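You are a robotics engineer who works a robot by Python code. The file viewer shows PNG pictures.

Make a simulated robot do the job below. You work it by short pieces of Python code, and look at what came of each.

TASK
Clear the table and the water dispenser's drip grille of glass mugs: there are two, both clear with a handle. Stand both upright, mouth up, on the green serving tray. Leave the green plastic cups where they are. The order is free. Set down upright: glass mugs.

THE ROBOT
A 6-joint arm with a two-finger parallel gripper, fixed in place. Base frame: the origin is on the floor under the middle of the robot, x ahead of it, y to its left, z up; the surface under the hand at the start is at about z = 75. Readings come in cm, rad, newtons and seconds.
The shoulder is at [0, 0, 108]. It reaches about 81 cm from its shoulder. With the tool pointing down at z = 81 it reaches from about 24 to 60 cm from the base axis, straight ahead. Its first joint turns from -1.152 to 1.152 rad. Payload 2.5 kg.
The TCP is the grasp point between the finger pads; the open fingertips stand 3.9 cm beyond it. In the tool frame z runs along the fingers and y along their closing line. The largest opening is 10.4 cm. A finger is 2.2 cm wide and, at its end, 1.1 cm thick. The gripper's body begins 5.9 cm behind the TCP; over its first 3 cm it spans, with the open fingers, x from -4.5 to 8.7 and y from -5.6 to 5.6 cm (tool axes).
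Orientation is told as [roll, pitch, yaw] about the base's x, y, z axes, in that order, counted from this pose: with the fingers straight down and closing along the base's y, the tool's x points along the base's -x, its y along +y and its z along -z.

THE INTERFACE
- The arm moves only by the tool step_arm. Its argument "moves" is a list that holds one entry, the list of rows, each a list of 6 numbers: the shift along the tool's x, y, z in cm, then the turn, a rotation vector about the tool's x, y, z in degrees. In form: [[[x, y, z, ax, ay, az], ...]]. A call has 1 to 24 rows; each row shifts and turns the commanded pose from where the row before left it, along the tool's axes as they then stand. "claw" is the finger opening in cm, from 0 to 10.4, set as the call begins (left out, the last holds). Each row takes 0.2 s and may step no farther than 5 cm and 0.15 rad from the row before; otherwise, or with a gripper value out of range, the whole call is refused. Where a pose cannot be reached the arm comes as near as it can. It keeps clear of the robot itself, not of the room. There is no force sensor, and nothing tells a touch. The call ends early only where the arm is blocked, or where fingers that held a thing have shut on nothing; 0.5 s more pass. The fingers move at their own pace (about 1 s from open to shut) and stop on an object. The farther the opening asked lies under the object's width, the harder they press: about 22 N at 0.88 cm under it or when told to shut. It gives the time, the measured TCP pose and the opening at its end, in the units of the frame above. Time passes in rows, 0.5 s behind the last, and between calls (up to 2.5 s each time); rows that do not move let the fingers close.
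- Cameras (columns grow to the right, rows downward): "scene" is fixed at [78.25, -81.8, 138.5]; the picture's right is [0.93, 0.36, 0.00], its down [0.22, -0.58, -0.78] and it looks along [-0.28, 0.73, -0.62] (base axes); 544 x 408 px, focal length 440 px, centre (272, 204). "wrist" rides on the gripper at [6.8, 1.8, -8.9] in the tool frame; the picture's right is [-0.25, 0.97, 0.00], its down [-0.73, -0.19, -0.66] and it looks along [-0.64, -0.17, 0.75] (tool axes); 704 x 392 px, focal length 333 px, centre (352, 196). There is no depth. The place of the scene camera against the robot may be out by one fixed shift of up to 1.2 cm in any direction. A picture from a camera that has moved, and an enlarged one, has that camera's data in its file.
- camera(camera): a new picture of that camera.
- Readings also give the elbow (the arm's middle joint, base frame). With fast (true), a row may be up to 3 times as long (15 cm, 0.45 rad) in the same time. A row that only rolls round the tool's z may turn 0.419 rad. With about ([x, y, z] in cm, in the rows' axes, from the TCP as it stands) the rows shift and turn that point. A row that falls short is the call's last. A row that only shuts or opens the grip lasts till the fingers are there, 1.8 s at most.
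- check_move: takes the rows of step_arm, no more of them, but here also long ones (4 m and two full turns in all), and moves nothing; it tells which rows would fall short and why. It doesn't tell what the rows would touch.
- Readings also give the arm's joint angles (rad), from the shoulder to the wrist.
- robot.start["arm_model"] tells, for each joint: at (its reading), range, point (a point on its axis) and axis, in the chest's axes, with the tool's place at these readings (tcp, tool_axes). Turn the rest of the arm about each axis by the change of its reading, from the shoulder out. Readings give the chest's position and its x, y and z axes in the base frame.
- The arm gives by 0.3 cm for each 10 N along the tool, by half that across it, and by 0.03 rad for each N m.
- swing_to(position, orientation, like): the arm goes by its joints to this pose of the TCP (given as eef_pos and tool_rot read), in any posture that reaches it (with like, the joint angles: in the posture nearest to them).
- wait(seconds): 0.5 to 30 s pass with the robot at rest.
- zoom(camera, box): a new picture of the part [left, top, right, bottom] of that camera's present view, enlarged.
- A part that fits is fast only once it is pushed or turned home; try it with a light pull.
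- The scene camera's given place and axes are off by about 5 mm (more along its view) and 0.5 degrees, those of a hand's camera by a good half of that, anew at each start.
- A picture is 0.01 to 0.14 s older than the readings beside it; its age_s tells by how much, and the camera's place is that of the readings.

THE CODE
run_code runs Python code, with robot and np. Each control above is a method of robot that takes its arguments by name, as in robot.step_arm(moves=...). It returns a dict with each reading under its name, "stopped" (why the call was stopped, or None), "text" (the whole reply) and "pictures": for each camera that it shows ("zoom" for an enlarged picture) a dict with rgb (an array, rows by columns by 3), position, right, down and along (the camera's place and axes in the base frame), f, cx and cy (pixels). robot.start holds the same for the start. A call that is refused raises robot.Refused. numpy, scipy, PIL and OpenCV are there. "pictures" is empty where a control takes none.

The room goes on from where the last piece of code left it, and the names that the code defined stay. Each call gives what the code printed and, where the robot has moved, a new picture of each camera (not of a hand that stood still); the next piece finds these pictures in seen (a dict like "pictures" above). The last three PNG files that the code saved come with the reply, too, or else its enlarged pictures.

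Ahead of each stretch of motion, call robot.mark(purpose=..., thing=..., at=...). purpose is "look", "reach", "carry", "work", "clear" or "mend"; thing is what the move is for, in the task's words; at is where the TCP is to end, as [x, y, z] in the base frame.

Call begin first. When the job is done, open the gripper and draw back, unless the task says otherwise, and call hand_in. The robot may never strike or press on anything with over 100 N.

Request:
begin()

```text
The code runs in /workdir/runs/start0.
clock: 0.0
eef_pos: [46.19, -8.54, 100.41]
tool_rot: [0.002, -0.002, 0.0]
width: 10.38
joint angles: [0.182, 0.654, 0.0, 1.447, -0.335, 1.22, -0.518]
elbow: [22.09, -4.04, 132.43]
chest position: [-0.07, 0.0, 107.92]
chest axes: [[1.0, -0.0002, 0.0], [0.0002, 1.0, 0.0], [0.0, 0.0, 1.0]]
at 0 s; pictures: scene, wrist
```

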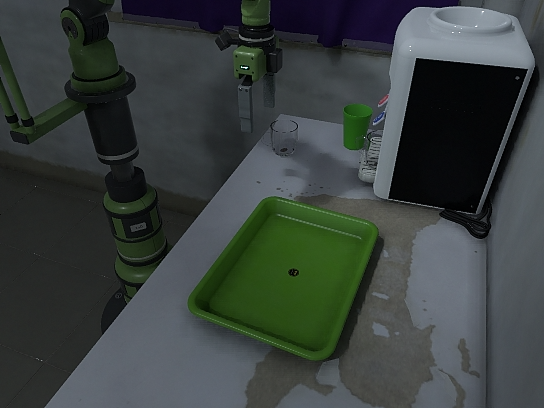

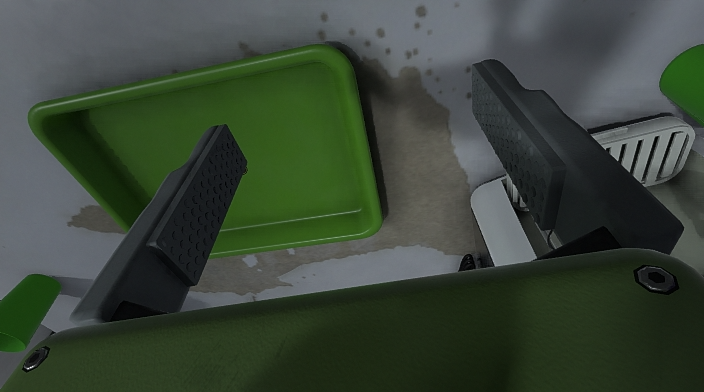

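```python
from PIL import Image
import json
print({k:v for k,v in robot.start.items() if k not in('pictures',)})
for k,p in robot.start['pictures'].items():
    print(k,{a:b for a,b in p.items() if a!='rgb'})
def save(p,name,g=1.0):
    a=p['rgb'].astype(float)/255
    Image.fromarray((255*a**g).astype(np.uint8)).save(name)
z1=robot.zoom(camera='scene',box=[245,100,335,168])['pictures']['zoom']
z2=robot.zoom(camera='scene',box=[315,90,455,195])['pictures']['zoom']
z3=robot.zoom(camera='scene',box=[330,125,420,193])['pictures']['zoom']
save(z1,'a.png',.7);save(z2,'b.png',.7);save(z3,'c.png',.7)
print(z1['rgb'].shape,{a:b for a,b in z1.items() if a!='rgb'})
```

```text
{'stopped': None, 'text': 'clock: 0.0\neef_pos: [46.19, -8.54, 100.41]\ntool_rot: [0.002, -0.002, 0.0]\nwidth: 10.38\njoint angles: [0.182, 0.654, 0.0, 1.447, -0.335, 1.22, -0.518]\nelbow: [22.09, -4.04, 132.43]\nchest position: [-0.07, 0.0, 107.92]\nchest axes: [[1.0, -0.0002, 0.0], [0.0002, 1.0, 0.0], [0.0, 0.0, 1.0]]', 'clock': 0.0, 'eef_pos': [46.19, -8.54, 100.41], 'tool_rot': [0.002, -0.002, 0.0], 'width': 10.38, 'joint angles': [0.182, 0.654, 0.0, 1.447, -0.335, 1.22, -0.518], 'elbow': [22.09, -4.04, 132.43], 'chest position': [-0.07, 0.0, 107.92], 'chest axes': [[1.0, -0.0002, 0.0], [0.0002, 1.0, 0.0], [0.0, 0.0, 1.0]], 'arm_model': {'at': [0.18064, 0.6552, 0.0, 1.4474, -0.33458, 1.21946, -0.51801], 'range': [[-1.11701, 1.11701], [-1.46608, 2.05949], [0.0, 0.0], [0.03491, 2.56563], [-2.86234, 2.86234], [-2.86234, 2.86234], [-3.00197, 3.00197]], 'point': [[0.0, 0.0, -11.5], [0.0, 0.0, 0.0], [5.93, -1.08, 7.85], [21.91, -4.0, 24.5], [30.6, -5.59, 22.48], [46.17, -8.43, 13.17], [46.18, -8.43, 6.77]], 'axis': [[0.0, 0.0, -1.0], [0.1797, 0.9837, 0.0], [0.0, 0.0, 0.0], [0.1797, 0.9837, 0.0], [0.8479, -0.1549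, -0.507], [0.4292, 0.753, -0.4987], [0.0016, 0.001, -1.0]], 'slides': [False, False, False, False, False, False, False], 'tcp': [46.21, -8.41, -7.68], 'tool_axes': [[-1.0, -0.0005, -0.0016], [-0.0005, 1.0, 0.001], [0.0016, 0.001, -1.0]]}}
scene {'position': array([ 78.25, -81.8 , 138.5 ]), 'right': array([0.9332, 0.3592, 0.    ]), 'down': array([ 0.2243, -0.5828, -0.781 ]), 'along': array([-0.2806,  0.7289, -0.6245]), 'f': 440.1, 'cx': 272.0, 'cy': 204.0, 'age_s': 0.102}
wrist {'position': array([ 39.42,  -6.54, 109.05]), 'right': array([0.2524, 0.9676, 0.0013]), 'down': array([ 0.7285, -0.1909,  0.6578]), 'along': array([ 0.6367, -0.1651, -0.7532]), 'f': 333.1, 'cx': 352.0, 'cy': 196.0, 'age_s': 0.083}
(408, 544, 3) {'position': array([ 78.25, -81.8 , 138.5 ]), 'right': array([0.9332, 0.3592, 0.    ]), 'down': array([ 0.2243, -0.5828, -0.781 ]), 'along': array([-0.2806,  0.7289, -0.6245]), 'f': 2640.9, 'cx': 164.0, 'cy': 624.0, 'age_s': 0.102}
at 0 s; pictures: a.png, b.png, c.png
```

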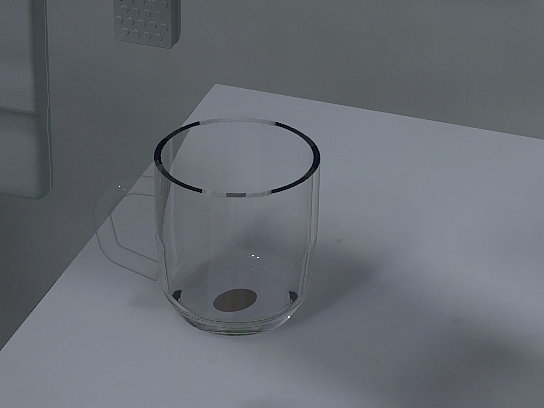

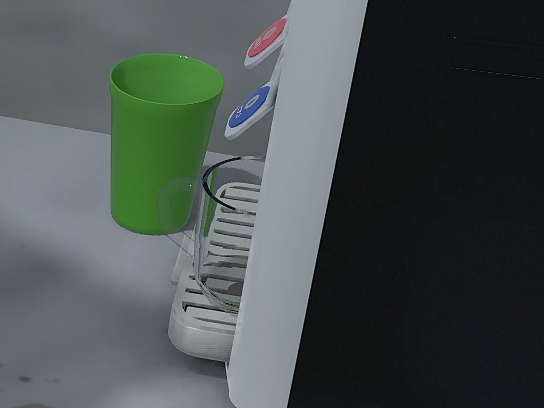

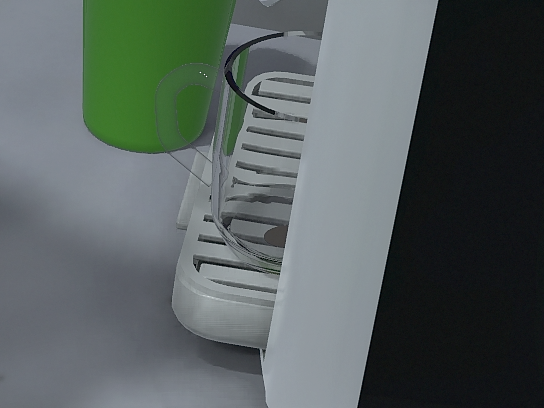

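```python
S0=robot.start['pictures']['scene'];W0=robot.start['pictures']['wrist']
w1=robot.zoom(camera='wrist',box=[440,90,704,290])['pictures']['zoom']
w2=robot.zoom(camera='wrist',box=[460,170,610,280])['pictures']['zoom']
z4=robot.zoom(camera='scene',box=[300,0,544,220])['pictures']['zoom']
save(w1,'a.png',.7);save(w2,'b.png',.7);save(z4,'c.png',.7)
def ray(p,u,v):
    d=p['along']+p['right']*(u-p['cx'])/p['f']+p['down']*(v-p['cy'])/p['f']
    return np.array(p['position']),d/np.linalg.norm(d)
def onz(p,u,v,z):
    o,d=ray(p,u,v);return o+d*(z-o[2])/d[2]
def proj(p,X):
    X=np.atleast_2d(X)-p['position'];zz=X@p['along']
    return np.c_[p['cx']+p['f']*(X@p['right'])/zz,p['cy']+p['f']*(X@p['down'])/zz]
def tri(*obs):
    A=np.zeros((3,3));b=np.zeros(3)
    for p,u,v in obs:
        o,d=ray(p,u,v);M=np.eye(3)-np.outer(d,d);A+=M;b+=M@o
    X=np.linalg.solve(A,b)
    return X,[np.round(proj(p,X)[0]-[u,v],1) for p,u,v in obs]
np.set_printoptions(precision=2,suppress=True)
print('mug1 base',onz(z1,236,298,75))
for z in (82,83,84,85): print(z,onz(z1,237,157,z),onz(z1,154,157,z),onz(z1,321,157,z))
print('tray')
for uv in [(189,305),(266,197),(378,224),(328,361)]: print(onz(S0,*uv,78))
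for uv in [(28,112),(345,42),(383,232)]: print(onz(W0,*uv,78))
print(onz(S0,293.5,272,75.3),onz(W0,245,170,75.3))
print('cup',onz(z2,152,212,75))
```

```text
mug1 base [44.24 15.67 75.  ]
82 [44.04 15.99 82.  ] [40.64 14.68 82.  ] [47.49 17.32 82.  ]
83 [44.65 14.26 83.  ] [41.3  12.98 83.  ] [48.04 15.57 83.  ]
84 [45.26 12.53 84.  ] [41.97 11.27 84.  ] [48.58 13.81 84.  ]
85 [45.86 10.8  85.  ] [42.63  9.56 85.  ] [49.13 12.06 85.  ]
tray
[ 47.76 -42.1   78.  ]
[48.9  -9.32 78.  ]
[74.07 -9.48 78.  ]
[ 72.77 -43.84  78.  ]
[ 46.42 -42.24  78.  ]
[48.07 -9.39 78.  ]
[ 73.06 -10.9   78.  ]
[ 61.26 -26.13  75.3 ] [ 60.33 -25.87  75.3 ]
cup [61.52 25.21 75.  ]
at 0 s; pictures: a.png, b.png, c.png
```

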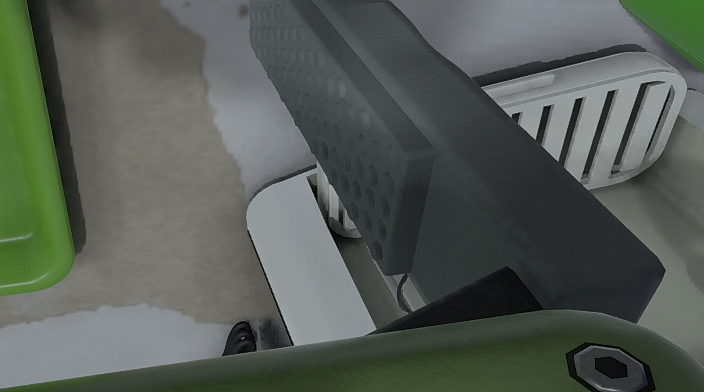

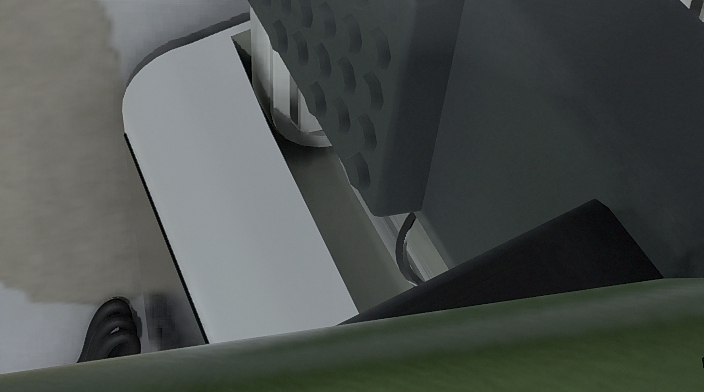

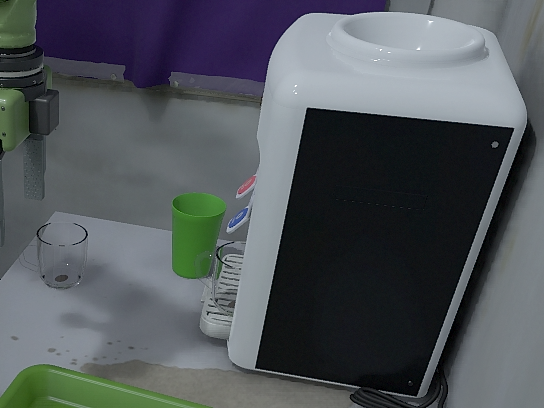

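```python
print('side bottom',onz(z4,255,372,75),onz(z4,410,397,75.8),onz(z4,228,355,75.5))
print('wrist corner',onz(w1,248,210,75.5),onz(w1,315,168,75.5),onz(w1,262,188,75.5))
for z in (77,78,79,80):
    print(z,'grille scene',onz(z3,178,283,z),onz(z3,250,76,z),onz(z3,272,305,z),'wrist',onz(w1,485,87,z),onz(w1,645,53,z),onz(w1,686,85,z),onz(w1,660,160,z),onz(w1,335,234,z))
for z in (85,86,87,88):
    print(z,'rim',onz(z3,225,72,z),onz(z3,300,32,z),onz(z3,300,120,z),onz(w2,399,255,z),onz(w2,412,215,z),onz(w2,418,284,z))
for z in (84,85,86,87):print(z,onz(z2,167,79,z),onz(z2,110,79,z),onz(z2,224,79,z))
for y in (4,6,8,10,12,14,16,18):
    o,d=ray(z2,227,136);o2,d2=ray(z2,246,66)
    print(o+d*(y-o[1])/d[1],o2+d2*(y-o2[1])/d2[1])
```

```text
side bottom [74.55  3.23 75.  ] [92.69  3.95 75.8 ] [70.76  4.87 75.5 ]
wrist corner [72.03  1.54 75.5 ] [69.41  5.84 75.5 ] [70.27  2.49 75.5 ]
77 grille scene [66.16  9.4  77.  ] [65.65 27.15 77.  ] [70.05  9.22 77.  ] wrist [64.5  14.29 77.  ] [64.41 22.23 77.  ] [67.22 25.17 77.  ] [72.79 25.75 77.  ] [74.29  6.82 77.  ]
78 grille scene [66.36  7.92 78.  ] [65.86 25.38 78.  ] [70.19  7.74 78.  ] wrist [63.72 13.64 78.  ] [63.63 21.33 78.  ] [66.35 24.19 78.  ] [71.75 24.74 78.  ] [73.2  6.4 78. ]
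79 grille scene [66.55  6.43 79.  ] [66.06 23.6  79.  ] [70.32  6.26 79.  ] wrist [62.94 12.99 79.  ] [62.85 20.44 79.  ] [65.48 23.2  79.  ] [70.71 23.73 79.  ] [72.11  5.99 79.  ]
80 grille scene [66.75  4.95 80.  ] [66.27 21.83 80.  ] [70.45  4.78 80.  ] wrist [62.15 12.34 80.  ] [62.07 19.54 80.  ] [64.62 22.21 80.  ] [69.67 22.72 80.  ] [71.02  5.57 80.  ]
85 rim [66.3  12.93 85.  ] [68.51 17.26 85.  ] [69.77 10.3  85.  ] [71.54  7.2  85.  ] [69.74  7.36 85.  ] [73.16  7.95 85.  ]
86 rim [66.52 11.16 86.  ] [68.7  15.41 86.  ] [69.93  8.58 86.  ] [70.21  6.63 86.  ] [68.48  6.78 86.  ] [71.75  7.35 86.  ]
87 rim [66.74  9.39 87.  ] [68.88 13.56 87.  ] [70.09  6.86 87.  ] [68.87  6.06 87.  ] [67.22  6.2  87.  ] [70.35  6.74 87.  ]
88 rim [66.97  7.62 88.  ] [69.06 11.71 88.  ] [70.25  5.14 88.  ] [67.54  5.49 88.  ] [65.96  5.62 88.  ] [68.95  6.14 88.  ]
84 [60.88 27.98 84.  ] [57.18 26.55 84.  ] [64.58 29.4  84.  ]
85 [61.2  25.96 85.  ] [57.57 24.57 85.  ] [64.83 27.36 85.  ]
86 [61.52 23.95 86.  ] [57.96 22.58 86.  ] [65.08 25.32 86.  ]
87 [61.84 21.94 87.  ] [58.34 20.59 87.  ] [65.33 23.28 87.  ]
[68.34  4.   93.15] [68.74  4.   97.39]
[68.11  6.   92.09] [68.52  6.   96.43]
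[67.88  8.   91.04] [68.3   8.   95.48]
[67.65 10.   89.98] [68.08 10.   94.52]
[67.42 12.   88.92] [67.85 12.   93.56]
[67.19 14.   87.86] [67.63 14.   92.6 ]
[66.95 16.   86.81] [67.41 16.   91.64]
[66.72 18.   85.75] [67.19 18.   90.68]
at 0 s; pictures: none, as the robot has not moved
```

```python
from scipy.spatial.transform import Rotation as Rot, Slerp, RotationSpline
from scipy.interpolate import PchipInterpolator, CubicSpline
R0=np.diag([-1.,1,-1])
def Rof(rpy): return Rot.from_euler('xyz',rpy).as_matrix()@R0
def rpyof(R): return Rot.from_matrix(R@R0.T).as_euler('xyz')
def Rty(tilt,yaw,roll=0):
    return Rof([0,-np.radians(tilt),np.radians(yaw)])@Rot.from_euler('z',roll,degrees=True).as_matrix()
cur={'p':np.array(robot.start['eef_pos']),'R':Rof(robot.start['tool_rot'])}
def rows_of(poses,p=None,R=None):
    p=cur['p'] if p is None else p;R=cur['R'] if R is None else R;rows=[]
    for q,Q in poses:
        rows.append([float(x) for x in np.r_[R.T@(q-p),np.degrees(Rot.from_matrix(R.T@Q).as_rotvec())]]);p,R=q,Q
    return rows
def ease(n,a=0.25):
    t=np.arange(1,n+1)/n;v=1/(1-a)
    return np.where(t<a,v*t*t/(2*a),np.where(t>1-a,1-v*(1-t)**2/(2*a),v*(t-a/2)))
def bez(P,s):
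    P=[np.array(x,float) for x in P]
    while len(P)>1:P=[a*(1-s)+b*s for a,b in zip(P,P[1:])]
    return P[0]
def curve(P,R1,n):
    sl=Slerp([0,1],Rot.from_matrix([cur['R'],R1]))
    return [(bez([cur['p']]+list(P),s),sl(min(s,1)).as_matrix()) for s in ease(n)]
def go(poses,**k):
    global last
    r=robot.step_arm(moves=[rows_of(poses)],**k);last=r
    print(r['text']);print('aim',poses[-1][0],np.round(rpyof(poses[-1][1]),3).tolist(),'stopped',r['stopped'])
    if r['stopped'] is None: cur['p'],cur['R']=poses[-1]
    else: cur['p'],cur['R']=np.array(r['eef_pos']),Rof(r['tool_rot'])
    return r
R1=Rty(25,10)
g1=np.array([44,15,80.5]);pre=g1-12.5*R1[:,2]
ps=curve([[40,8,99],pre],R1,11)
print(pre,np.abs(np.array(rows_of(ps))).max(0))
print(robot.check_move(moves=[rows_of(ps)])['text'])
robot.mark(purpose='reach',thing='glass mug on the table',at=pre.tolist())
r=go(ps)
```

```text
[38.8  14.08 91.83] [1.16 3.39 1.25 0.25 3.01 1.2 ]
every row is in reach
clock: 3.0
eef_pos: [38.93, 14.2, 91.66]
tool_rot: [-0.001, -0.429, 0.181]
width: 10.38
joint angles: [-0.398, 0.564, 0.0, 2.178, -1.787, 0.108, 1.934]
elbow: [18.41, 7.83, 134.82]
joints allow a turn about the tool's z of: [1.047, -5.236]
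chest position: [-0.07, 0.0, 107.92]
chest axes: [[1.0, 0.0, 0.0], [0.0, 1.0, 0.0], [0.0, 0.0, 1.0]]
aim [38.8  14.08 91.83] [0.0, -0.436, 0.175] stopped None
at 3 s; pictures: scene, wrist
```

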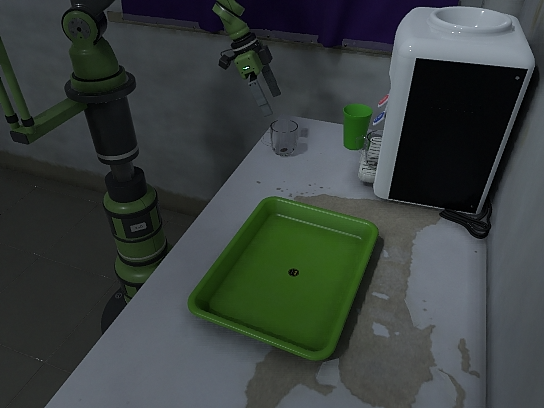

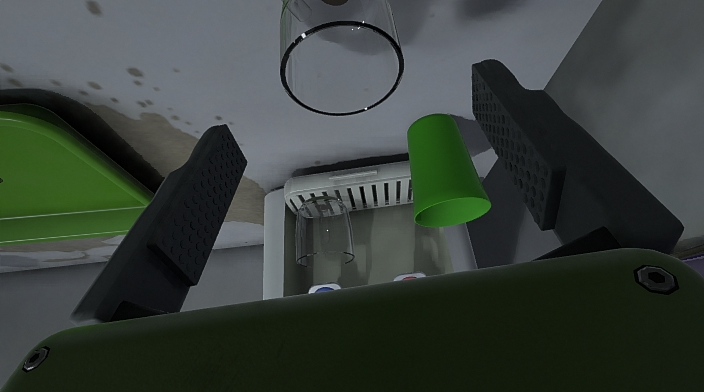

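```python
W1=seen['wrist'];S1=seen['scene']
w3=robot.zoom(camera='wrist',box=[230,0,450,122])['pictures']['zoom']
w4=robot.zoom(camera='wrist',box=[220,160,480,305])['pictures']['zoom']
w5=robot.zoom(camera='wrist',box=[245,185,405,274])['pictures']['zoom']
def save2(p,name,g=.7,s=2):
    a=p['rgb'].astype(float)/255;a=a**g;a=(a-a.min())/(np.percentile(a,99.8)-a.min())
    im=Image.fromarray((255*a.clip(0,1)).astype(np.uint8));im=im.resize((im.width*s,im.height*s),Image.BICUBIC);im.save(name);return im
save2(w3,'a.png');save2(w4,'b.png');save2(w5,'c.png')
```

```text
at 3 s; pictures: a.png, b.png, c.png
```

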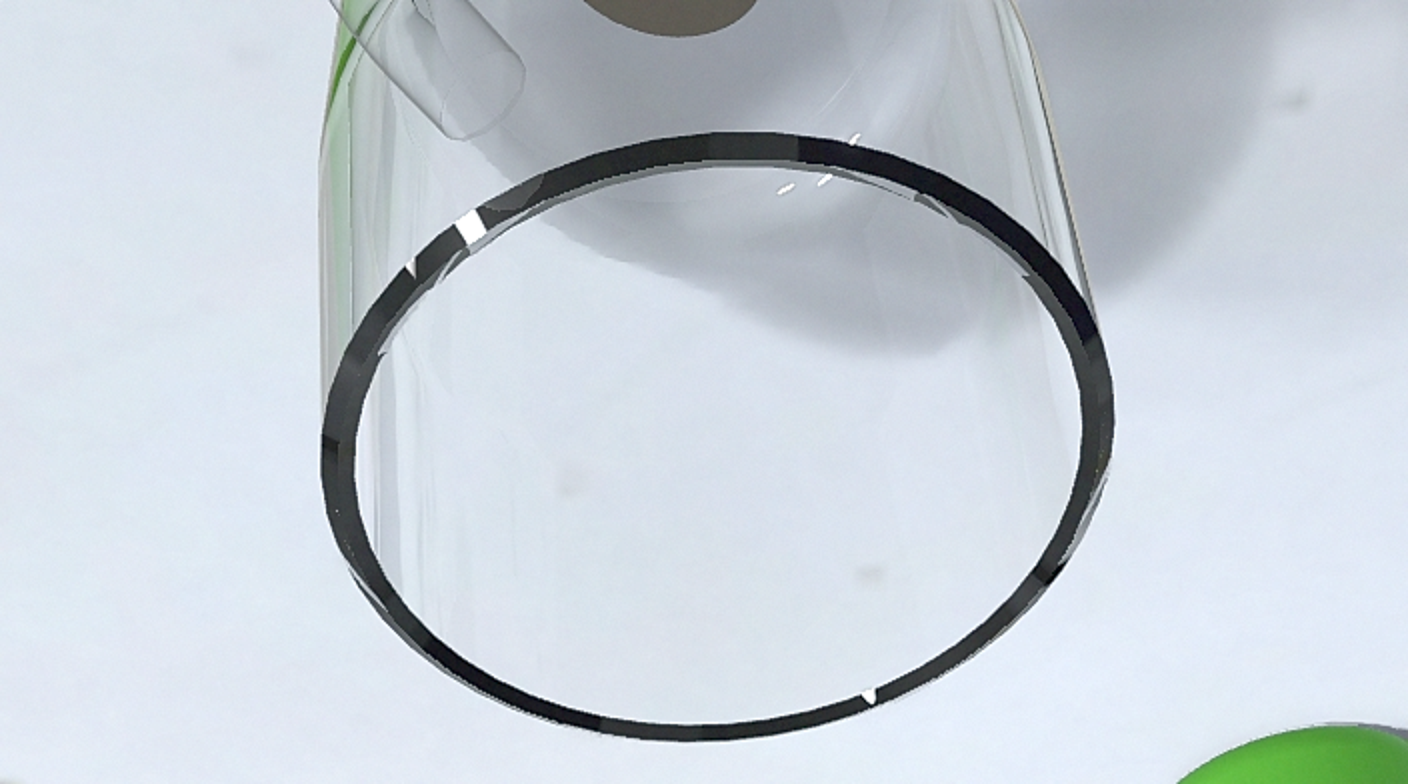

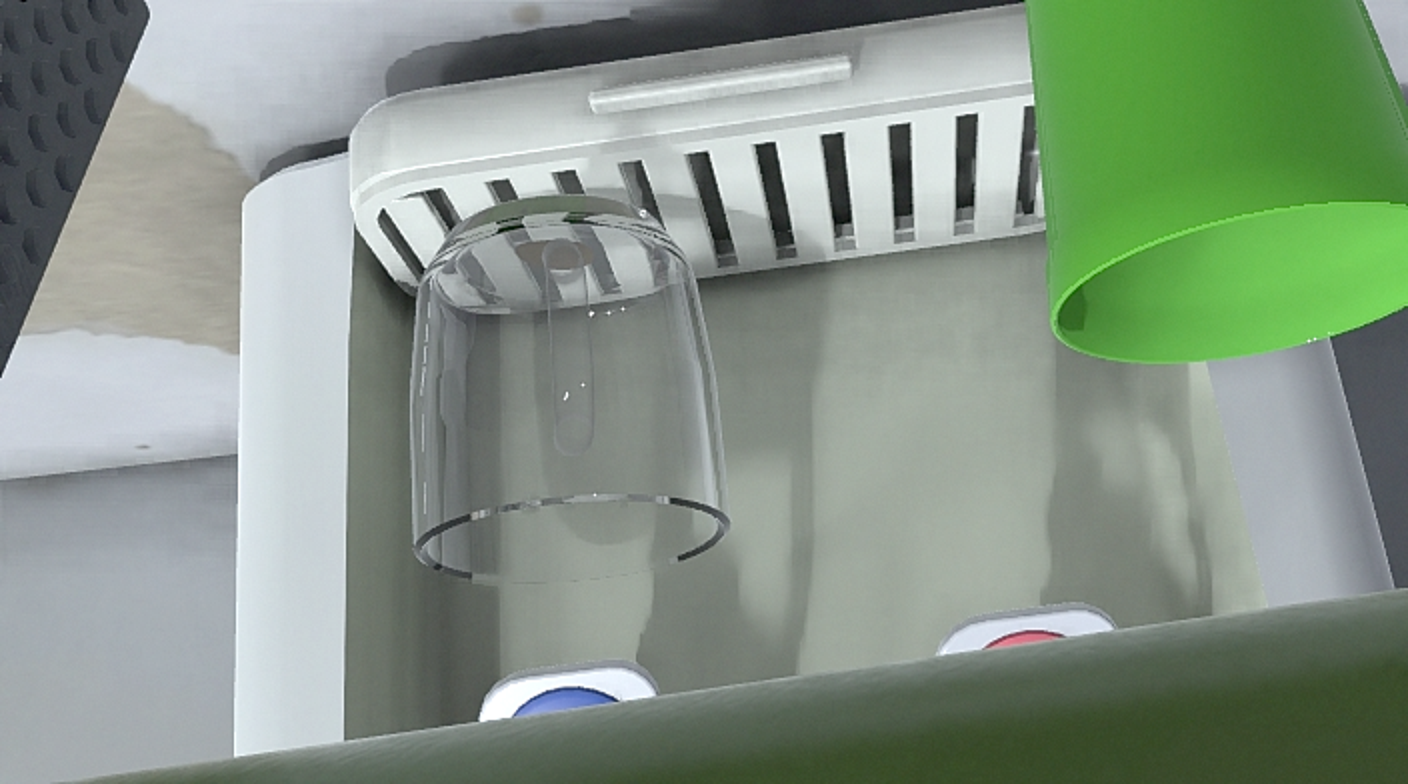

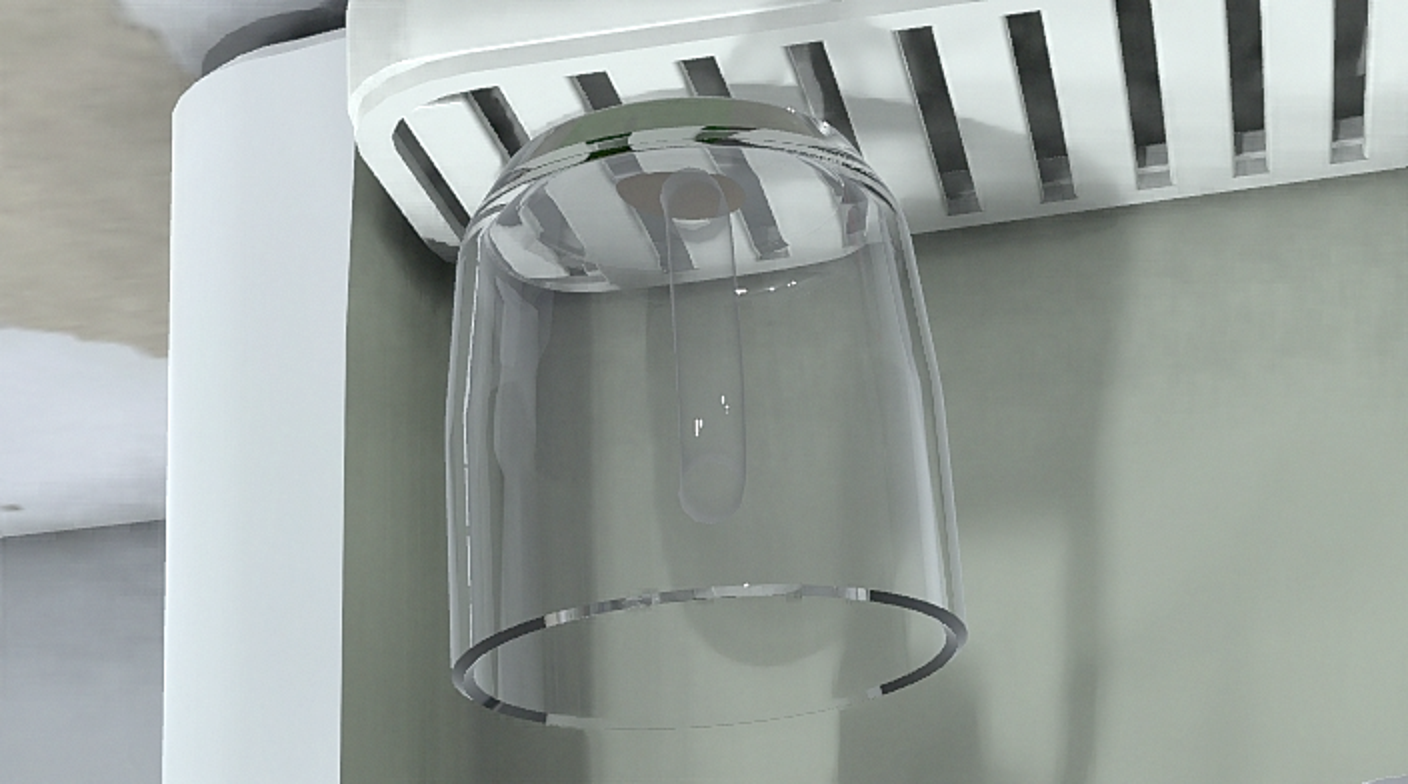

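```python
from scipy.optimize import least_squares
def circ(p,pts,z,s=1):
    P=np.array([onz(p,u/s,v/s,z)[:2] for u,v in pts])
    A=np.c_[2*P,np.ones(len(P))];x=np.linalg.lstsq(A,(P**2).sum(1),rcond=None)[0]
    r=np.sqrt(x[2]+x[0]**2+x[1]**2);return np.r_[x[:2],r,np.std(np.linalg.norm(P-x[:2],axis=1))]
m1w=[(321,460),(1114,410),(750,131),(690,742),(470,208),(1098,333),(600,732),(1062,572),(920,172)]
m1s=[(154,158),(321,157),(237,118),(237,198),(201,194),(273,194),(199,121),(276,122)]
for z in (82,82.5,83,83.5):print(z,circ(w3,m1w,z,2),circ(z1,m1s,z))
m2w=[(452,680),(968,632),(745,583),(546,617),(870,590),(546,724),(882,695),(700,727)]
m2s=[(224,72),(284,32),(276,114),(305,122),(240,47),(240,97),(320,33)]
for z in (85,85.5,86,86.5):print(z,circ(w5,m2w,z,2),circ(z3,m2s,z),onz(w2,397,255,z))
print('tap blue',tri((w4,568/2,667/2),(z2,228,137)))
print('tap red',tri((w4,1028/2,608/2),(z2,247,67)))
print('alcove edge bottom',tri((w4,348/2,153/2),(w2,232,37)))
for x in (69,70,71):
    for uv in [(352,260),(345,730),(1208,365),(1265,600)]:
        o,d=ray(w4,uv[0]/2,uv[1]/2);print(o+d*(x-o[0])/d[0],end=' ')
    for uv in [(232,37),(358,313)]:
        o,d=ray(w2,*uv);print(o+d*(x-o[0])/d[0],end=' ')
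    print()
print('cup rim',tri((W1,452,211),(z2,167,79)))
print('grille front/back',onz(w4,700/2,135/2,78),onz(w4,860/2,258/2,78), 'mug2 base front',onz(w5,690/2,97/2,78))
print('handle 1',onz(w3,490/2,105/2,77.5),onz(w3,505/2,180/2,81.5),onz(z1,122,182,81.5))
print('handle2',tri((w5,712/2,480/2),(z3,190,72)))
print('disc1',onz(z1,236,300,75.5),'disc2',tri((w5,680/2,196/2),(z3,287,236)))
print(W1['position'])
```

```text
82 [43.68 14.61  3.64  0.03] [44.04 16.03  3.66  0.04]
82.5 [43.18 14.61  3.52  0.03] [44.34 15.16  3.62  0.04]
83 [42.68 14.6   3.4   0.03] [44.65 14.29  3.59  0.04]
83.5 [42.17 14.6   3.27  0.03] [44.95 13.43  3.56  0.03]
85 [73.97  9.58  4.14  0.09] [69.8  13.87  3.64  0.04] [71.53  7.14 85.  ]
85.5 [72.06  9.79  3.97  0.08] [69.87 12.98  3.61  0.04] [70.86  6.86 85.5 ]
86 [70.15 10.    3.79  0.08] [69.95 12.08  3.57  0.04] [70.19  6.58 86.  ]
86.5 [68.24 10.2   3.62  0.08] [70.03 11.19  3.54  0.04] [69.53  6.29 86.5 ]
tap blue (array([67.63, 10.08, 89.58]), [array([3.6, 5.4]), array([-2.1,  4.3])])
tap red (array([67.02, 19.83, 89.52]), [array([2.9, 4.2]), array([-1.2,  3.2])])
alcove edge bottom (array([69.74,  5.11, 75.57]), [array([3.5, 3.4]), array([-5.7, -4.6])])
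[69.    5.16 78.69] [69.    4.81 89.88] [69.   25.13 83.87] [69.   25.18 89.36] [69.    4.93 76.67] [69.    4.36 88.6 ] 
[70.    4.93 78.23] [70.    4.57 89.71] [70.   25.39 83.55] [70.   25.45 89.18] [70.    5.32 75.57] [70.    4.72 87.91] 
[71.    4.7  77.78] [71.    4.33 89.54] [71.   25.66 83.23] [71.   25.71 88.99] [71.    5.71 74.48] [71.    5.09 87.22] 
cup rim (array([61.3 , 24.56, 85.15]), [array([3. , 3.9]), array([-2.9,  7.1])])
grille front/back [65.82 14.02 78.  ] [74.3  17.89 78.  ] mug2 base front [68.11 10.47 78.  ]
handle 1 [42.87 12.79 77.5 ] [40.62 13.14 81.5 ] [39.81 12.94 81.5 ]
handle2 (array([65.03, 10.94, 85.36]), [array([10.3, 13.8]), array([-6. ,  9.9])])
disc1 [44.57 14.75 75.5 ] disc2 (array([69.87, 10.27, 79.21]), [array([ 8.9, 11.2]), array([-6.7,  9. ])])
[28.77 14.45 96.82]
at 3 s; pictures: none, as the robot has not moved
```

```python
from PIL import ImageDraw
P1=np.array(last['eef_pos']);Q1=Rof(last['tool_rot'])
z5=robot.zoom(camera='scene',box=[220,60,310,128])['pictures']['zoom']
w6=robot.zoom(camera='wrist',box=[160,110,300,188])['pictures']['zoom']
w7=robot.zoom(camera='wrist',box=[430,50,570,128])['pictures']['zoom']
for p,n in((z5,'a.png'),(w6,'b.png'),(w7,'c.png')):
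    im=save2(p,n);d=ImageDraw.Draw(im)
    for sy in(-1,1):
        for yy in (5.19,6.29):
            pts=np.array([[1.1,sy*yy,-2],[1.1,sy*yy,3.9],[-1.1,sy*yy,3.9],[-1.1,sy*yy,-2]])
            uv=proj(p,P1+pts@Q1.T)*2
            d.line([tuple(x) for x in uv],fill='red' if yy<6 else 'yellow')
    im.save(n)
```

```text
at 3 s; pictures: a.png, b.png, c.png
```

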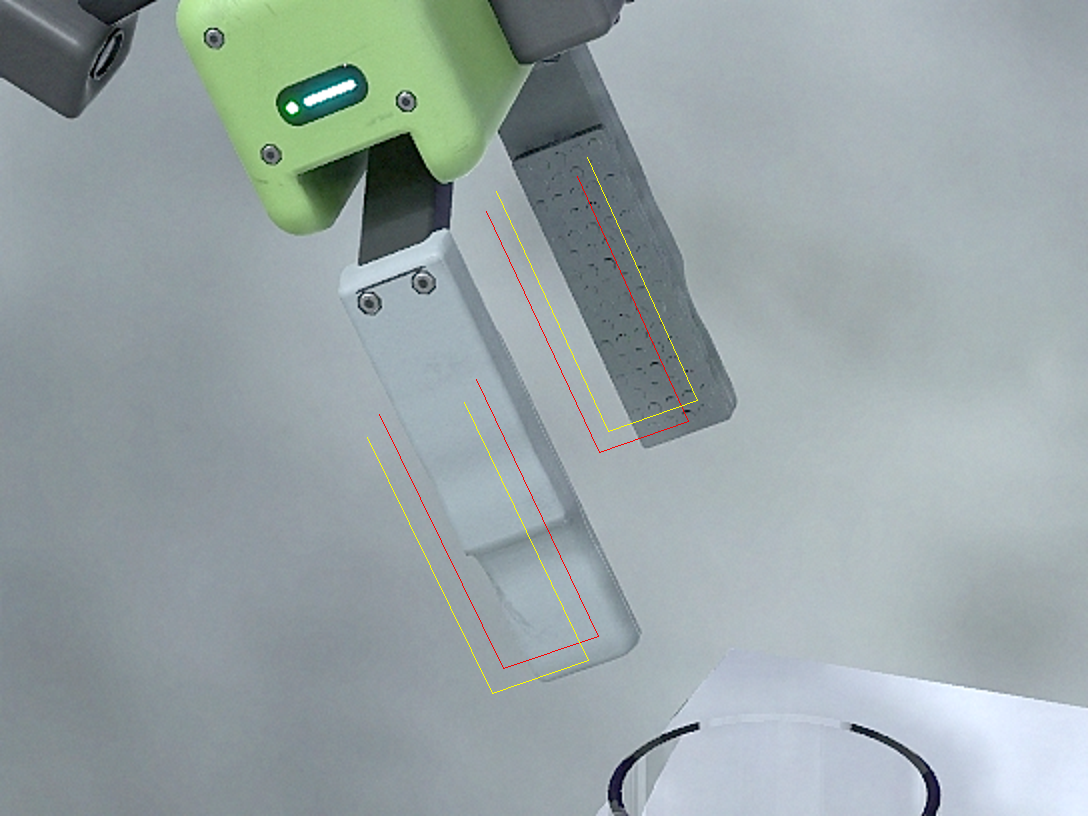

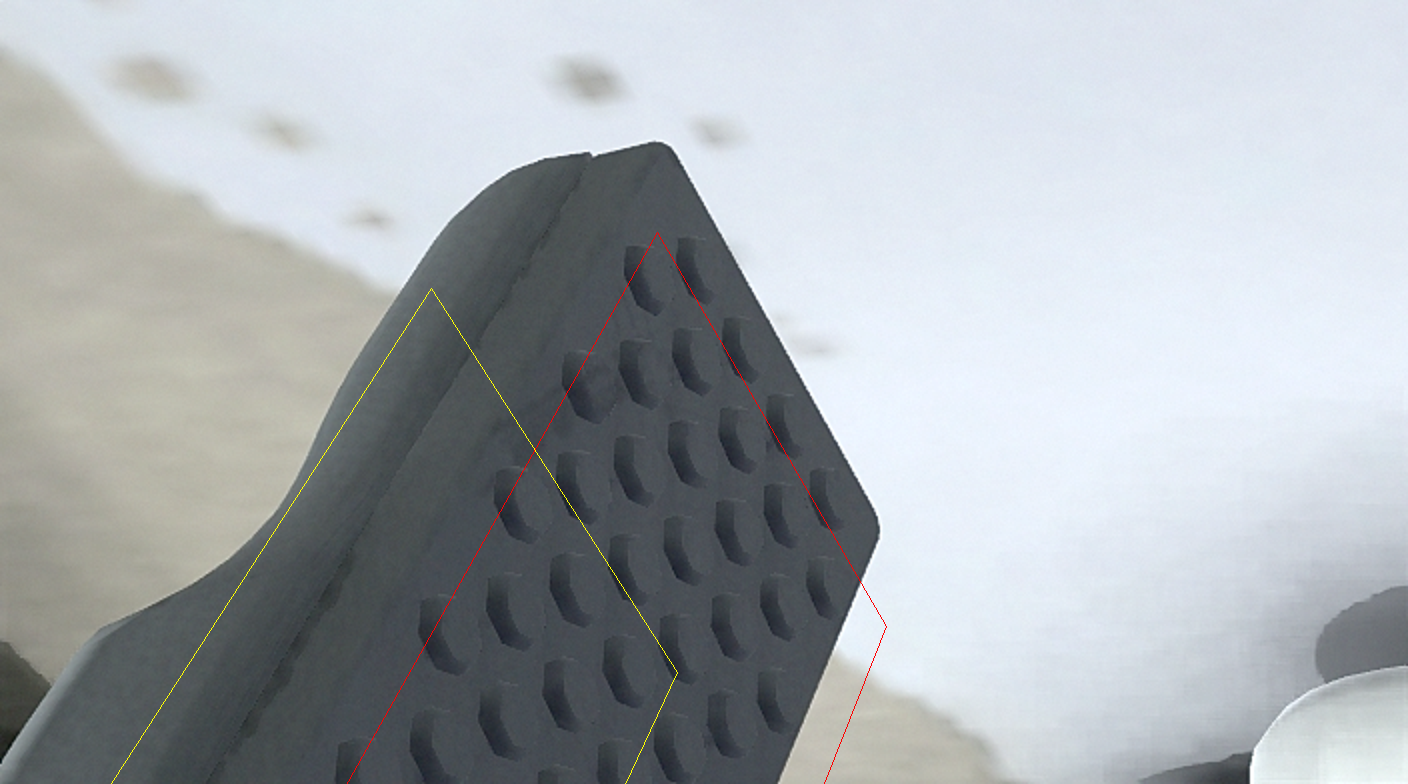

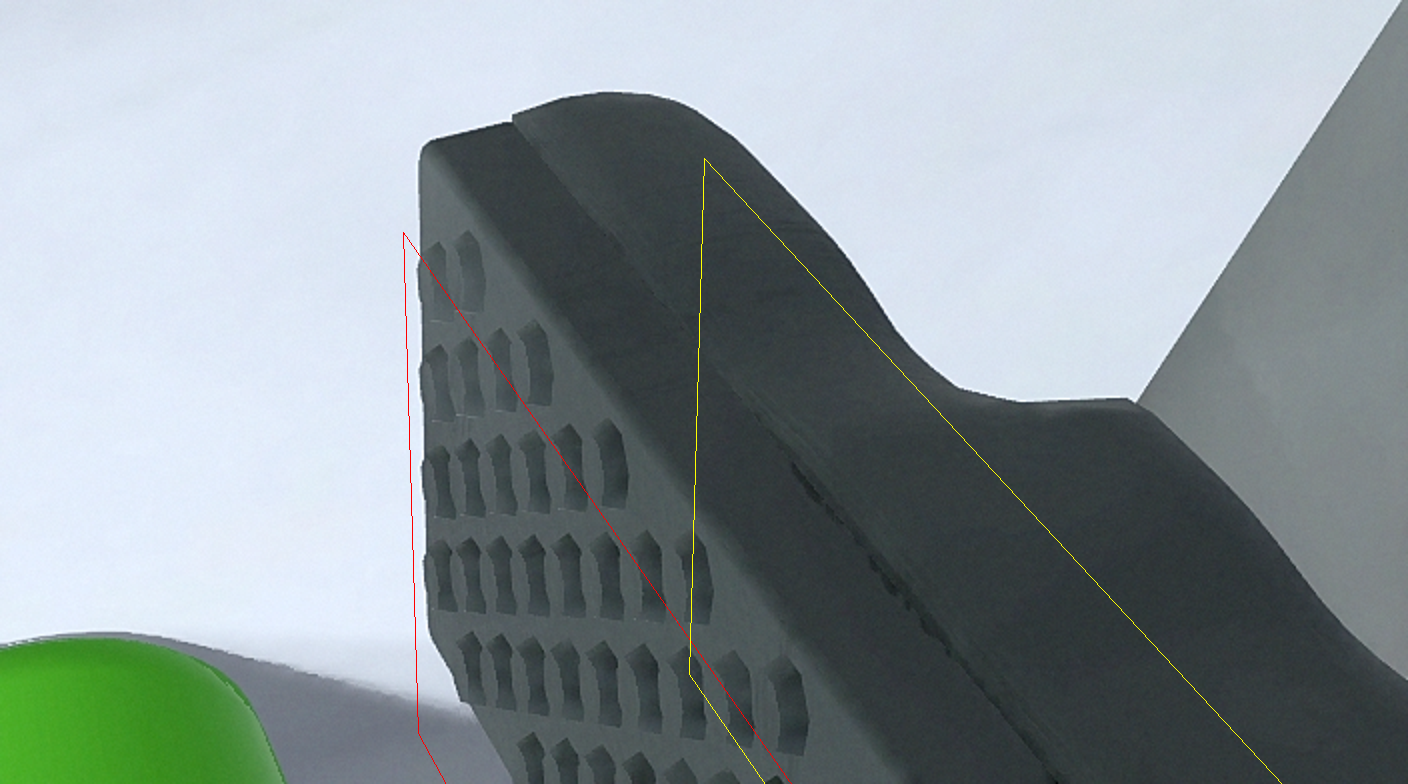

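```python
def corr(p,c):
    B=np.c_[p['right'],p['down'],p['along']];B2=B@Rot.from_rotvec(np.radians(c[3:6])).as_matrix()
    q=dict(p);q['position']=p['position']+B@c[:3];q['right'],q['down'],q['along']=B2.T;return q
def isS(p): return abs(p['position'][1]+81.8)<.01
def perp(p,u,v,X):
    o,d=ray(p,u,v);e=(X-o)-d*((X-o)@d);return np.array([e@p['right'],e@p['down']])
P0=np.array(robot.start['eef_pos']);Q0=Rof(robot.start['tool_rot'])
known=[(z5,644/2,449/2,P1+Q1@[1.1,5.19,3.9]),(z5,733/2,417/2,P1+Q1@[-1.1,5.19,3.9]),(z5,643/2,631/2,P1+Q1@[-1.1,-5.19,3.9]),
 (z1,171,49,P0+Q0@[-1.1,5.19,3.9]),(z1,113,41,P0+Q0@[1.1,5.19,3.9]),
 (w6,664/2,135/2,P1+Q1@[1.1,-5.19,3.9]),(w6,884/2,527/2,P1+Q1@[-1.1,-5.19,3.9]),(w7,419/2,142/2,P1+Q1@[1.1,5.19,3.9]),(w7,429/2,635/2,P1+Q1@[-1.1,5.19,3.9])]
free={'tapb':[(w4,568/2,667/2),(z2,228,137)],'tapr':[(w4,1028/2,608/2),(z2,247,67)],'edge':[(w4,348/2,153/2),(w2,232,37)],'cup':[(W1,452,211),(z2,167,79)],
 'disc2':[(w5,680/2,196/2),(z3,287,236)],'logo':[(S0,293.5,272),(W0,242,169)]}
free.pop('logo')
def model(x,out=False):
    cs,cw=x[:6],x[6:12];C=lambda p:corr(p,cs if isS(p) else cw)
    r=list(cs/[.9,.9,1,.5,.5,.5])+list(cw/[.3,.3,.4,.3,.3,.3])
    for p,u,v,X in known:r+=list(perp(C(p),u,v,X)/.1)
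    o={}
    for k,ob in free.items():
        X,_=tri(*[(C(p),u,v) for p,u,v in ob]);o[k]=X
        for p,u,v in ob:r+=list(perp(C(p),u,v,X)/.2)
    for m,obs in((x[12:15],[(w3,m1w,2),(z1,m1s,1)]),(x[15:18],[(w5,m2w,2),(z3,m2s,1),(w2,[(396,255),(410,214),(410,283)],1)])):
        th=np.linspace(0,2*np.pi,720)
        for p,pts,s in obs:
            q=C(p)
            for u,v in pts:
                r.append((np.linalg.norm(onz(q,u/s,v/s,m[2])[:2]-m[:2])-x[18])/.1)
    return o if out else np.array(r)
sol=least_squares(model,np.r_[np.zeros(12),43.3,14.6,82.6,69.5,10.2,86.3,3.6]);x=sol.x
print(x,sol.cost,model(x,True));cs,cw=x[:6],x[6:12]
C=lambda p:corr(p,cs if isS(p) else cw)
print(np.sqrt(np.diag(np.linalg.inv(sol.jac.T@sol.jac))))
for xx in (69,70):
    for p,uv in [(w4,(176,130)),(w4,(172.5,365)),(w2,(232,37)),(w2,(358,313))]:
        o,d=ray(C(p),*uv);print(o+d*(xx-o[0])/d[0],end=' ')
    print()
o,d=ray(C(z1),236,300);print('disc1',o+d*(x[13]-o[1])/d[1])
o,d=ray(C(z1),236,335);print('base front',o+d*(x[13]-2.6-o[1])/d[1])
print('handle1',onz(C(w3),505/2,180/2,81.5),onz(C(z1),122,182,81.5),onz(C(z1),93,215,80))
```

```text
[-0.84  0.6  -0.42  0.2  -0.15  0.42 -0.08  0.51 -0.14  0.33  0.23 -0.22
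 43.57 14.52 82.53 69.44 10.15 86.5   3.64] 14.972808151808234 {'tapb': array([66.97, 10.  , 89.61]), 'tapr': array([66.34, 19.63, 89.59]), 'edge': array([69.73,  5.19, 75.89]), 'cup': array([60.62, 24.23, 85.33]), 'disc2': array([69.27, 10.1 , 79.27])}
[0.35 0.31 0.59 0.16 0.19 0.25 0.09 0.07 0.1  0.18 0.26 0.17 0.07 0.07
 0.06 0.14 0.14 0.11 0.02]
[69.    5.24 79.01] [69.    4.92 90.21] [69.    5.   76.99] [69.    4.37 88.96] 
[70.    5.01 78.56] [70.    4.68 90.03] [70.    5.39 75.88] [70.    4.75 88.26] 
disc1 [43.55 14.52 75.24]
base front [44.49 11.92 75.11]
handle1 [40.97 13.01 81.5 ] [38.94 12.4  81.5 ] [37.81 11.71 80.  ]
at 3 s; pictures: none, as the robot has not moved
```

```python
am=robot.start['arm_model'];at=np.array(am['at']);pts_=np.array(am['point']);ax_=np.array(am['axis']);rng=np.array(am['range']);ch=np.array([-0.07,0,107.92])
def fk(q,full=False):
    R=np.eye(3);t=np.zeros(3);J=[]
    for i in range(7):
        J.append(R@pts_[i]+t+ch)
        if i==2:continue
        Ri=Rot.from_rotvec(ax_[i]/np.linalg.norm(ax_[i])*(q[i]-at[i])).as_matrix()
        t=t+R@(pts_[i]-Ri@pts_[i]);R=R@Ri
    out=(R@np.array(am['tcp'])+t+ch,R@np.array(am['tool_axes']).T)
    return out+(np.array(J),) if full else out
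def ik(p,R,q0):
    idx=[0,1,3,4,5,6]
    def f(y):
        q=np.zeros(7);q[idx]=y;a,B=fk(q);return np.r_[a-p,20*Rot.from_matrix(B@R.T).as_rotvec(),.02*(y-np.array(q0)[idx])]
    s=least_squares(f,np.clip(np.array(q0)[idx],rng[idx,0]+1e-4,rng[idx,1]-1e-4),bounds=(rng[idx,0],rng[idx,1]));q=np.zeros(7);q[idx]=s.x
    return q,round(float(np.linalg.norm(s.fun[:6])),2)
def jpath(ps,q=None,show=True):
    q=np.array(last['joint angles']) if q is None else q
    for p,R in ps:
        q,e=ik(p,R,q)
        if show:print(p,q,e)
    return q
print(fk(last['joint angles'])[0])
g1=np.array([43.57,14.52,80.6])
for t,y in((25,10),(20,12),(15,14),(35,12)):
    print(t,y);R=Rty(t,y);jpath(curve([g1-6*R[:,2],g1],R,7))
print('place1')
for t,y in((15,-20),(20,-20),(25,-30),(35,-35),(25,-45)):print(t,y,ik(np.array([56,-33,81]),Rty(t,y),at),ik(np.array([56,-33,90]),Rty(t,y),at))
print('mug2')
for t in (60,70,75):
  for q0 in ([0,.8,0,1.5,2.5,.8,.5],[0,.8,0,1.5,-2.5,.8,-.5],[0,.8,0,1.5,.5,-.8,2.5],[0,.8,0,1.5,-.5,-.8,-2.5]):
    a=ik(np.array([67.3,10.6,84.5]),Rty(t,-12,180),q0);print(t,a,ik(np.array([62,-18,81]),Rty(t,-30,180),a[0]))
```

```text
[38.83 14.29 91.56]
25 10
[39.05 14.08 91.2 ] [-0.39  0.58  0.    2.18 -2.04  0.12  2.19] 0.0
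[39.78 14.1  89.36] [-0.38  0.64  0.    2.16 -2.36  0.14  2.49] 0.0
[40.68 14.15 87.2 ] [-0.37  0.72  0.    2.12 -2.58  0.17  2.68] 0.0
[41.58 14.24 85.06] [-0.37  0.79  0.    2.08 -2.71  0.2   2.79] 0.0
[42.51 14.35 82.95] [-0.36  0.86  0.    2.03 -2.78  0.22  2.84] 0.0
[43.3  14.47 81.19] [-0.36  0.92  0.    1.98 -2.81  0.24  2.87] 0.0
[43.57 14.52 80.6 ] [-0.36  0.94  0.    1.96 -2.82  0.24  2.88] 0.0
20 12
[39.1  14.09 91.22] [-0.39  0.58  0.    2.18 -1.96  0.11  2.1 ] 0.0
[39.95 14.11 89.43] [-0.38  0.64  0.    2.14 -2.12  0.11  2.25] 0.0
[40.91 14.16 87.3 ] [-0.37  0.72  0.    2.09 -2.26  0.1   2.38] 0.0
[41.82 14.24 85.16] [-0.36  0.79  0.    2.03 -2.35  0.1   2.46] 0.0
[42.67 14.36 83.01] [-0.35  0.86  0.    1.97 -2.39  0.09  2.49] 0.0
[43.35 14.47 81.21] [-0.34  0.92  0.    1.92 -2.38  0.08  2.47] 0.0
[43.57 14.52 80.6 ] [-0.34  0.94  0.    1.9  -2.37  0.07  2.46] 0.0
15 14
[39.15 14.09 91.24] [-0.39  0.58  0.    2.17 -1.87  0.1   2.01] 0.0
[40.12 14.12 89.48] [-0.37  0.64  0.    2.12 -1.72  0.08  1.84] 0.0
[41.15 14.18 87.37] [-0.36  0.72  0.    2.05 -1.36  0.07  1.47] 0.0
[42.06 14.27 85.23] [-0.35  0.79  0.    1.98 -0.86  0.07  0.95] 0.0
[42.84 14.37 83.07] [-0.34  0.87  0.    1.91 -0.47  0.09  0.53] 0.0
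[43.4  14.48 81.23] [-0.33  0.93  0.    1.85 -0.28  0.11  0.32] 0.0
[43.57 14.52 80.6 ] [-0.33  0.95  0.    1.83 -0.24  0.12  0.26] 0.0
35 12
[38.96 14.06 91.15] [-0.39  0.58  0.    2.19 -2.21  0.13  2.34] 0.0
[39.49 14.01 89.19] [-0.39  0.64  0.    2.2  -2.68  0.22  2.76] 0.0
[40.26 14.02 86.95] [-0.38  0.72  0.    2.19 -2.86  0.32  2.88] 0.12
[41.17 14.1  84.81] [-0.39  0.8   0.    2.15 -2.86  0.4   2.85] 0.65
[42.22 14.26 82.77] [-0.4   0.88  0.    2.1  -2.86  0.46  2.83] 1.13
[43.21 14.45 81.14] [-0.4   0.94  0.    2.05 -2.86  0.5   2.81] 1.46
[43.57 14.52 80.6 ] [-0.41  0.96  0.    2.03 -2.86  0.52  2.8 ] 1.57
place1
15 -20 (array([ 0.55,  1.55,  0.  ,  0.31, -0.27,  1.21, -0.56]), 0.0) (array([ 0.55,  1.34,  0.  ,  0.43, -0.31,  1.31, -0.59]), 0.0)
20 -20 (array([ 0.55,  1.4 ,  0.  ,  0.67, -0.12,  0.86, -0.5 ]), 0.0) (array([ 0.55,  1.22,  0.  ,  0.72, -0.18,  1.  , -0.52]), 0.0)
25 -30 (array([ 0.53,  1.32,  0.  ,  0.87, -0.14,  0.6 , -0.17]), 0.0) (array([ 0.53,  1.14,  0.  ,  0.92, -0.19,  0.75, -0.21]), 0.0)
35 -35 (array([ 0.51,  1.26,  0.  ,  1.1 , -0.37,  0.2 ,  0.34]), 0.0) (array([ 0.51,  1.06,  0.  ,  1.17, -0.27,  0.35,  0.17]), 0.0)
25 -45 (array([ 0.49,  1.34,  0.  ,  0.83, -0.4 ,  0.65,  0.29]), 0.0) (array([ 0.49,  1.15,  0.  ,  0.89, -0.4 ,  0.8 ,  0.21]), 0.0)
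mug2
60 (array([-0.11,  1.26,  0.  ,  1.22,  2.86,  0.38,  0.25]), 6.99) (array([ 0.32,  1.29,  0.  ,  1.43,  2.86,  0.76, -0.03]), 4.79)
60 (array([-0.28,  1.3 ,  0.  ,  1.16, -2.32,  0.6 , -0.8 ]), 0.0) (array([ 0.19,  1.3 ,  0.  ,  1.37, -2.81,  0.71, -0.45]), 0.0)
60 (array([-0.28,  1.3 ,  0.  ,  1.16,  1.13, -0.6 ,  2.64]), 0.0) (array([ 0.18,  1.3 ,  0.  ,  1.35,  0.75, -0.69,  3.  ]), 0.44)
60 (array([-0.21,  1.27,  0.  ,  1.33,  0.57, -0.71, -3.  ]), 4.22) (array([ 0.22,  1.3 ,  0.  ,  1.42,  0.52, -0.79, -3.  ]), 1.84)
70 (array([-0.12,  1.33,  0.  ,  1.35,  2.86,  0.95, -0.13]), 7.11) (array([ 0.29,  1.37,  0.  ,  1.45,  2.86,  1.11, -0.24]), 4.33)
70 (array([-0.3 ,  1.35,  0.  ,  1.18, -2.61,  0.84, -0.65]), 0.0) (array([ 0.16,  1.37,  0.  ,  1.35, -2.86,  0.96, -0.5 ]), 0.98)
70 (array([-0.3 ,  1.36,  0.  ,  1.18,  0.98, -0.84,  2.94]), 0.0) (array([ 0.15,  1.36,  0.  ,  1.3 ,  0.85, -0.88,  3.  ]), 2.21)
70 (array([-0.25,  1.34,  0.  ,  1.3 ,  0.73, -0.96, -3.  ]), 3.07) (array([ 0.19,  1.37,  0.  ,  1.39,  0.67, -1.02, -3.  ]), 0.52)
75 (array([-0.14,  1.38,  0.  ,  1.34,  2.86,  1.13, -0.24]), 6.84) (array([ 0.28,  1.42,  0.  ,  1.43,  2.86,  1.25, -0.32]), 3.93)
75 (array([-0.3 ,  1.39,  0.  ,  1.18, -2.71,  0.97, -0.62]), 0.0) (array([ 0.14,  1.41,  0.  ,  1.31, -2.86,  1.06, -0.54]), 1.65)
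75 (array([-0.3 ,  1.39,  0.  ,  1.16,  0.97, -0.96,  3.  ]), 0.26) (array([ 0.13,  1.41,  0.  ,  1.26,  0.9 , -0.97,  3.  ]), 3.08)
75 (array([-0.27,  1.38,  0.  ,  1.27,  0.79, -1.07, -3.  ]), 2.45) (array([ 0.18,  1.41,  0.  ,  1.36,  0.72, -1.13, -2.99]), 0.0)
at 3 s; pictures: none, as the robot has not moved
```

```python
Rg1=Rty(15,14);g1=np.array([43.57,14.52,80.5])
ps=curve([g1-6*Rg1[:,2],g1],Rg1,8)
robot.mark(purpose='reach',thing='glass mug on the table',at=g1.tolist())
r=go(ps)
z=robot.zoom(camera='scene',box=[225,75,335,165])['pictures']['zoom'];save2(z,'a.png');z6=z
```

```text
clock: 4.9
eef_pos: [43.54, 14.71, 80.44]
tool_rot: [0.003, -0.252, 0.248]
width: 10.38
joint angles: [-0.337, 0.956, 0.0, 1.819, -0.215, 0.134, 0.23]
elbow: [26.81, 9.56, 124.79]
joints allow a turn about the tool's z of: [2.793, -3.316]
chest position: [-0.07, 0.0, 107.92]
chest axes: [[1.0, 0.0, 0.0], [0.0, 1.0, 0.0], [0.0, 0.0, 1.0]]
aim [43.57 14.52 80.5 ] [0.0, -0.262, 0.244] stopped None
at 5 s; pictures: scene, wrist, a.png
```

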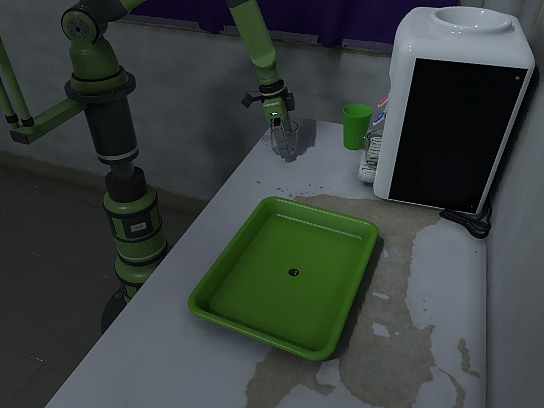

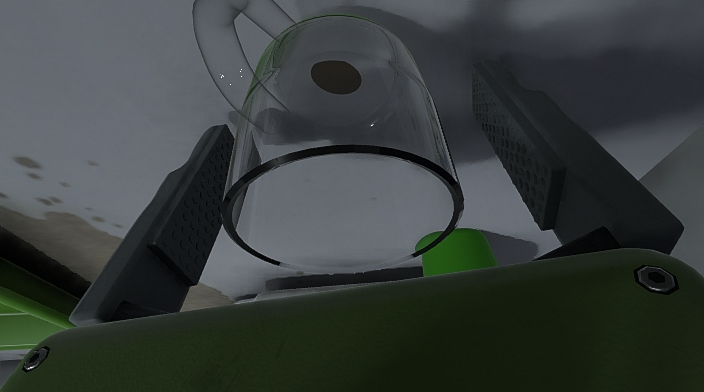

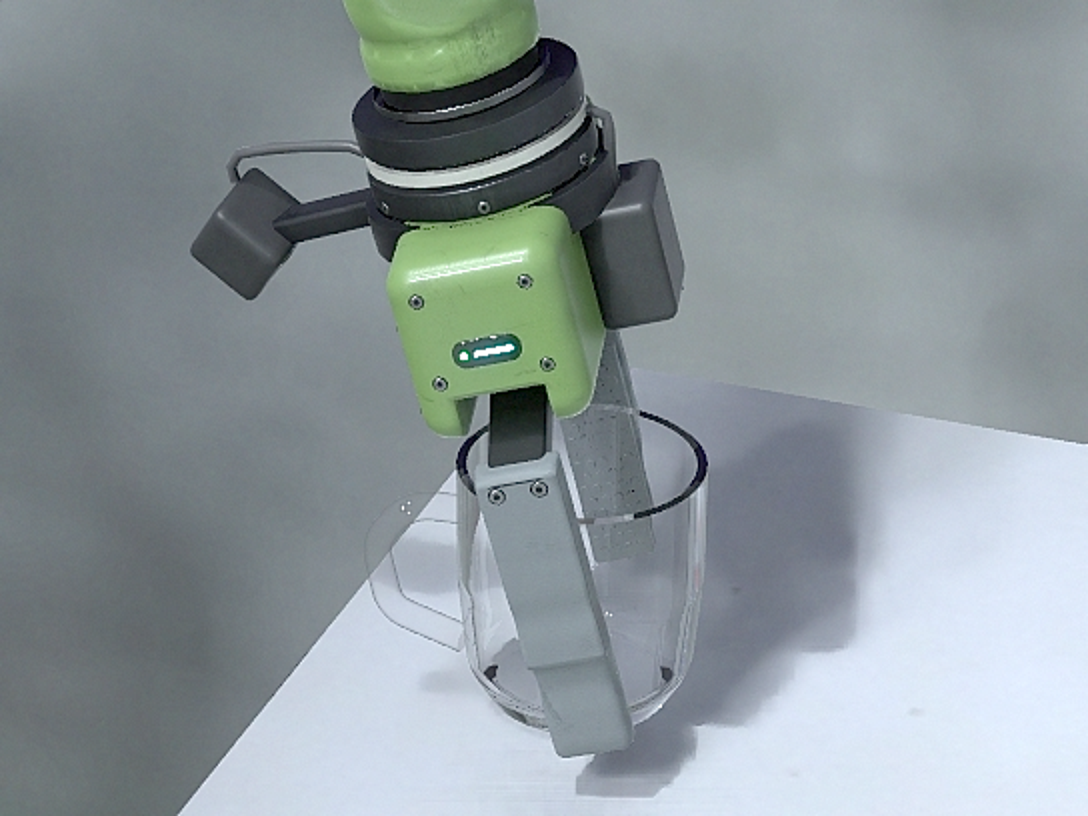

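```python
W2=seen['wrist']
m1w2=[(220,212),(464,203),(345,145),(280,157),(420,157),(278,265),(415,257),(240,245),(448,235)]
c=circ(C(W2),m1w2,82.53);print(c,onz(C(W2),336,77,75.2))
if np.linalg.norm(c[:2]-np.array(last['eef_pos'])[:2])<0.6:
    r=go([(cur['p'],cur['R'])],claw=6.0)
```

```text
[43.73 14.55  3.6   0.03] [43.54 14.53 75.2 ]
clock: 5.8
eef_pos: [43.55, 14.7, 80.43]
tool_rot: [0.003, -0.252, 0.248]
width: 7.25
joint angles: [-0.337, 0.956, 0.0, 1.819, -0.213, 0.134, 0.23]
elbow: [26.81, 9.56, 124.79]
joints allow a turn about the tool's z of: [2.793, -3.316]
chest position: [-0.07, 0.0, 107.92]
chest axes: [[1.0, 0.0, 0.0], [0.0, 1.0, 0.0], [0.0, 0.0, 1.0]]
aim [43.57 14.52 80.5 ] [0.0, -0.262, 0.244] stopped None
at 6 s; pictures: scene, wrist
```

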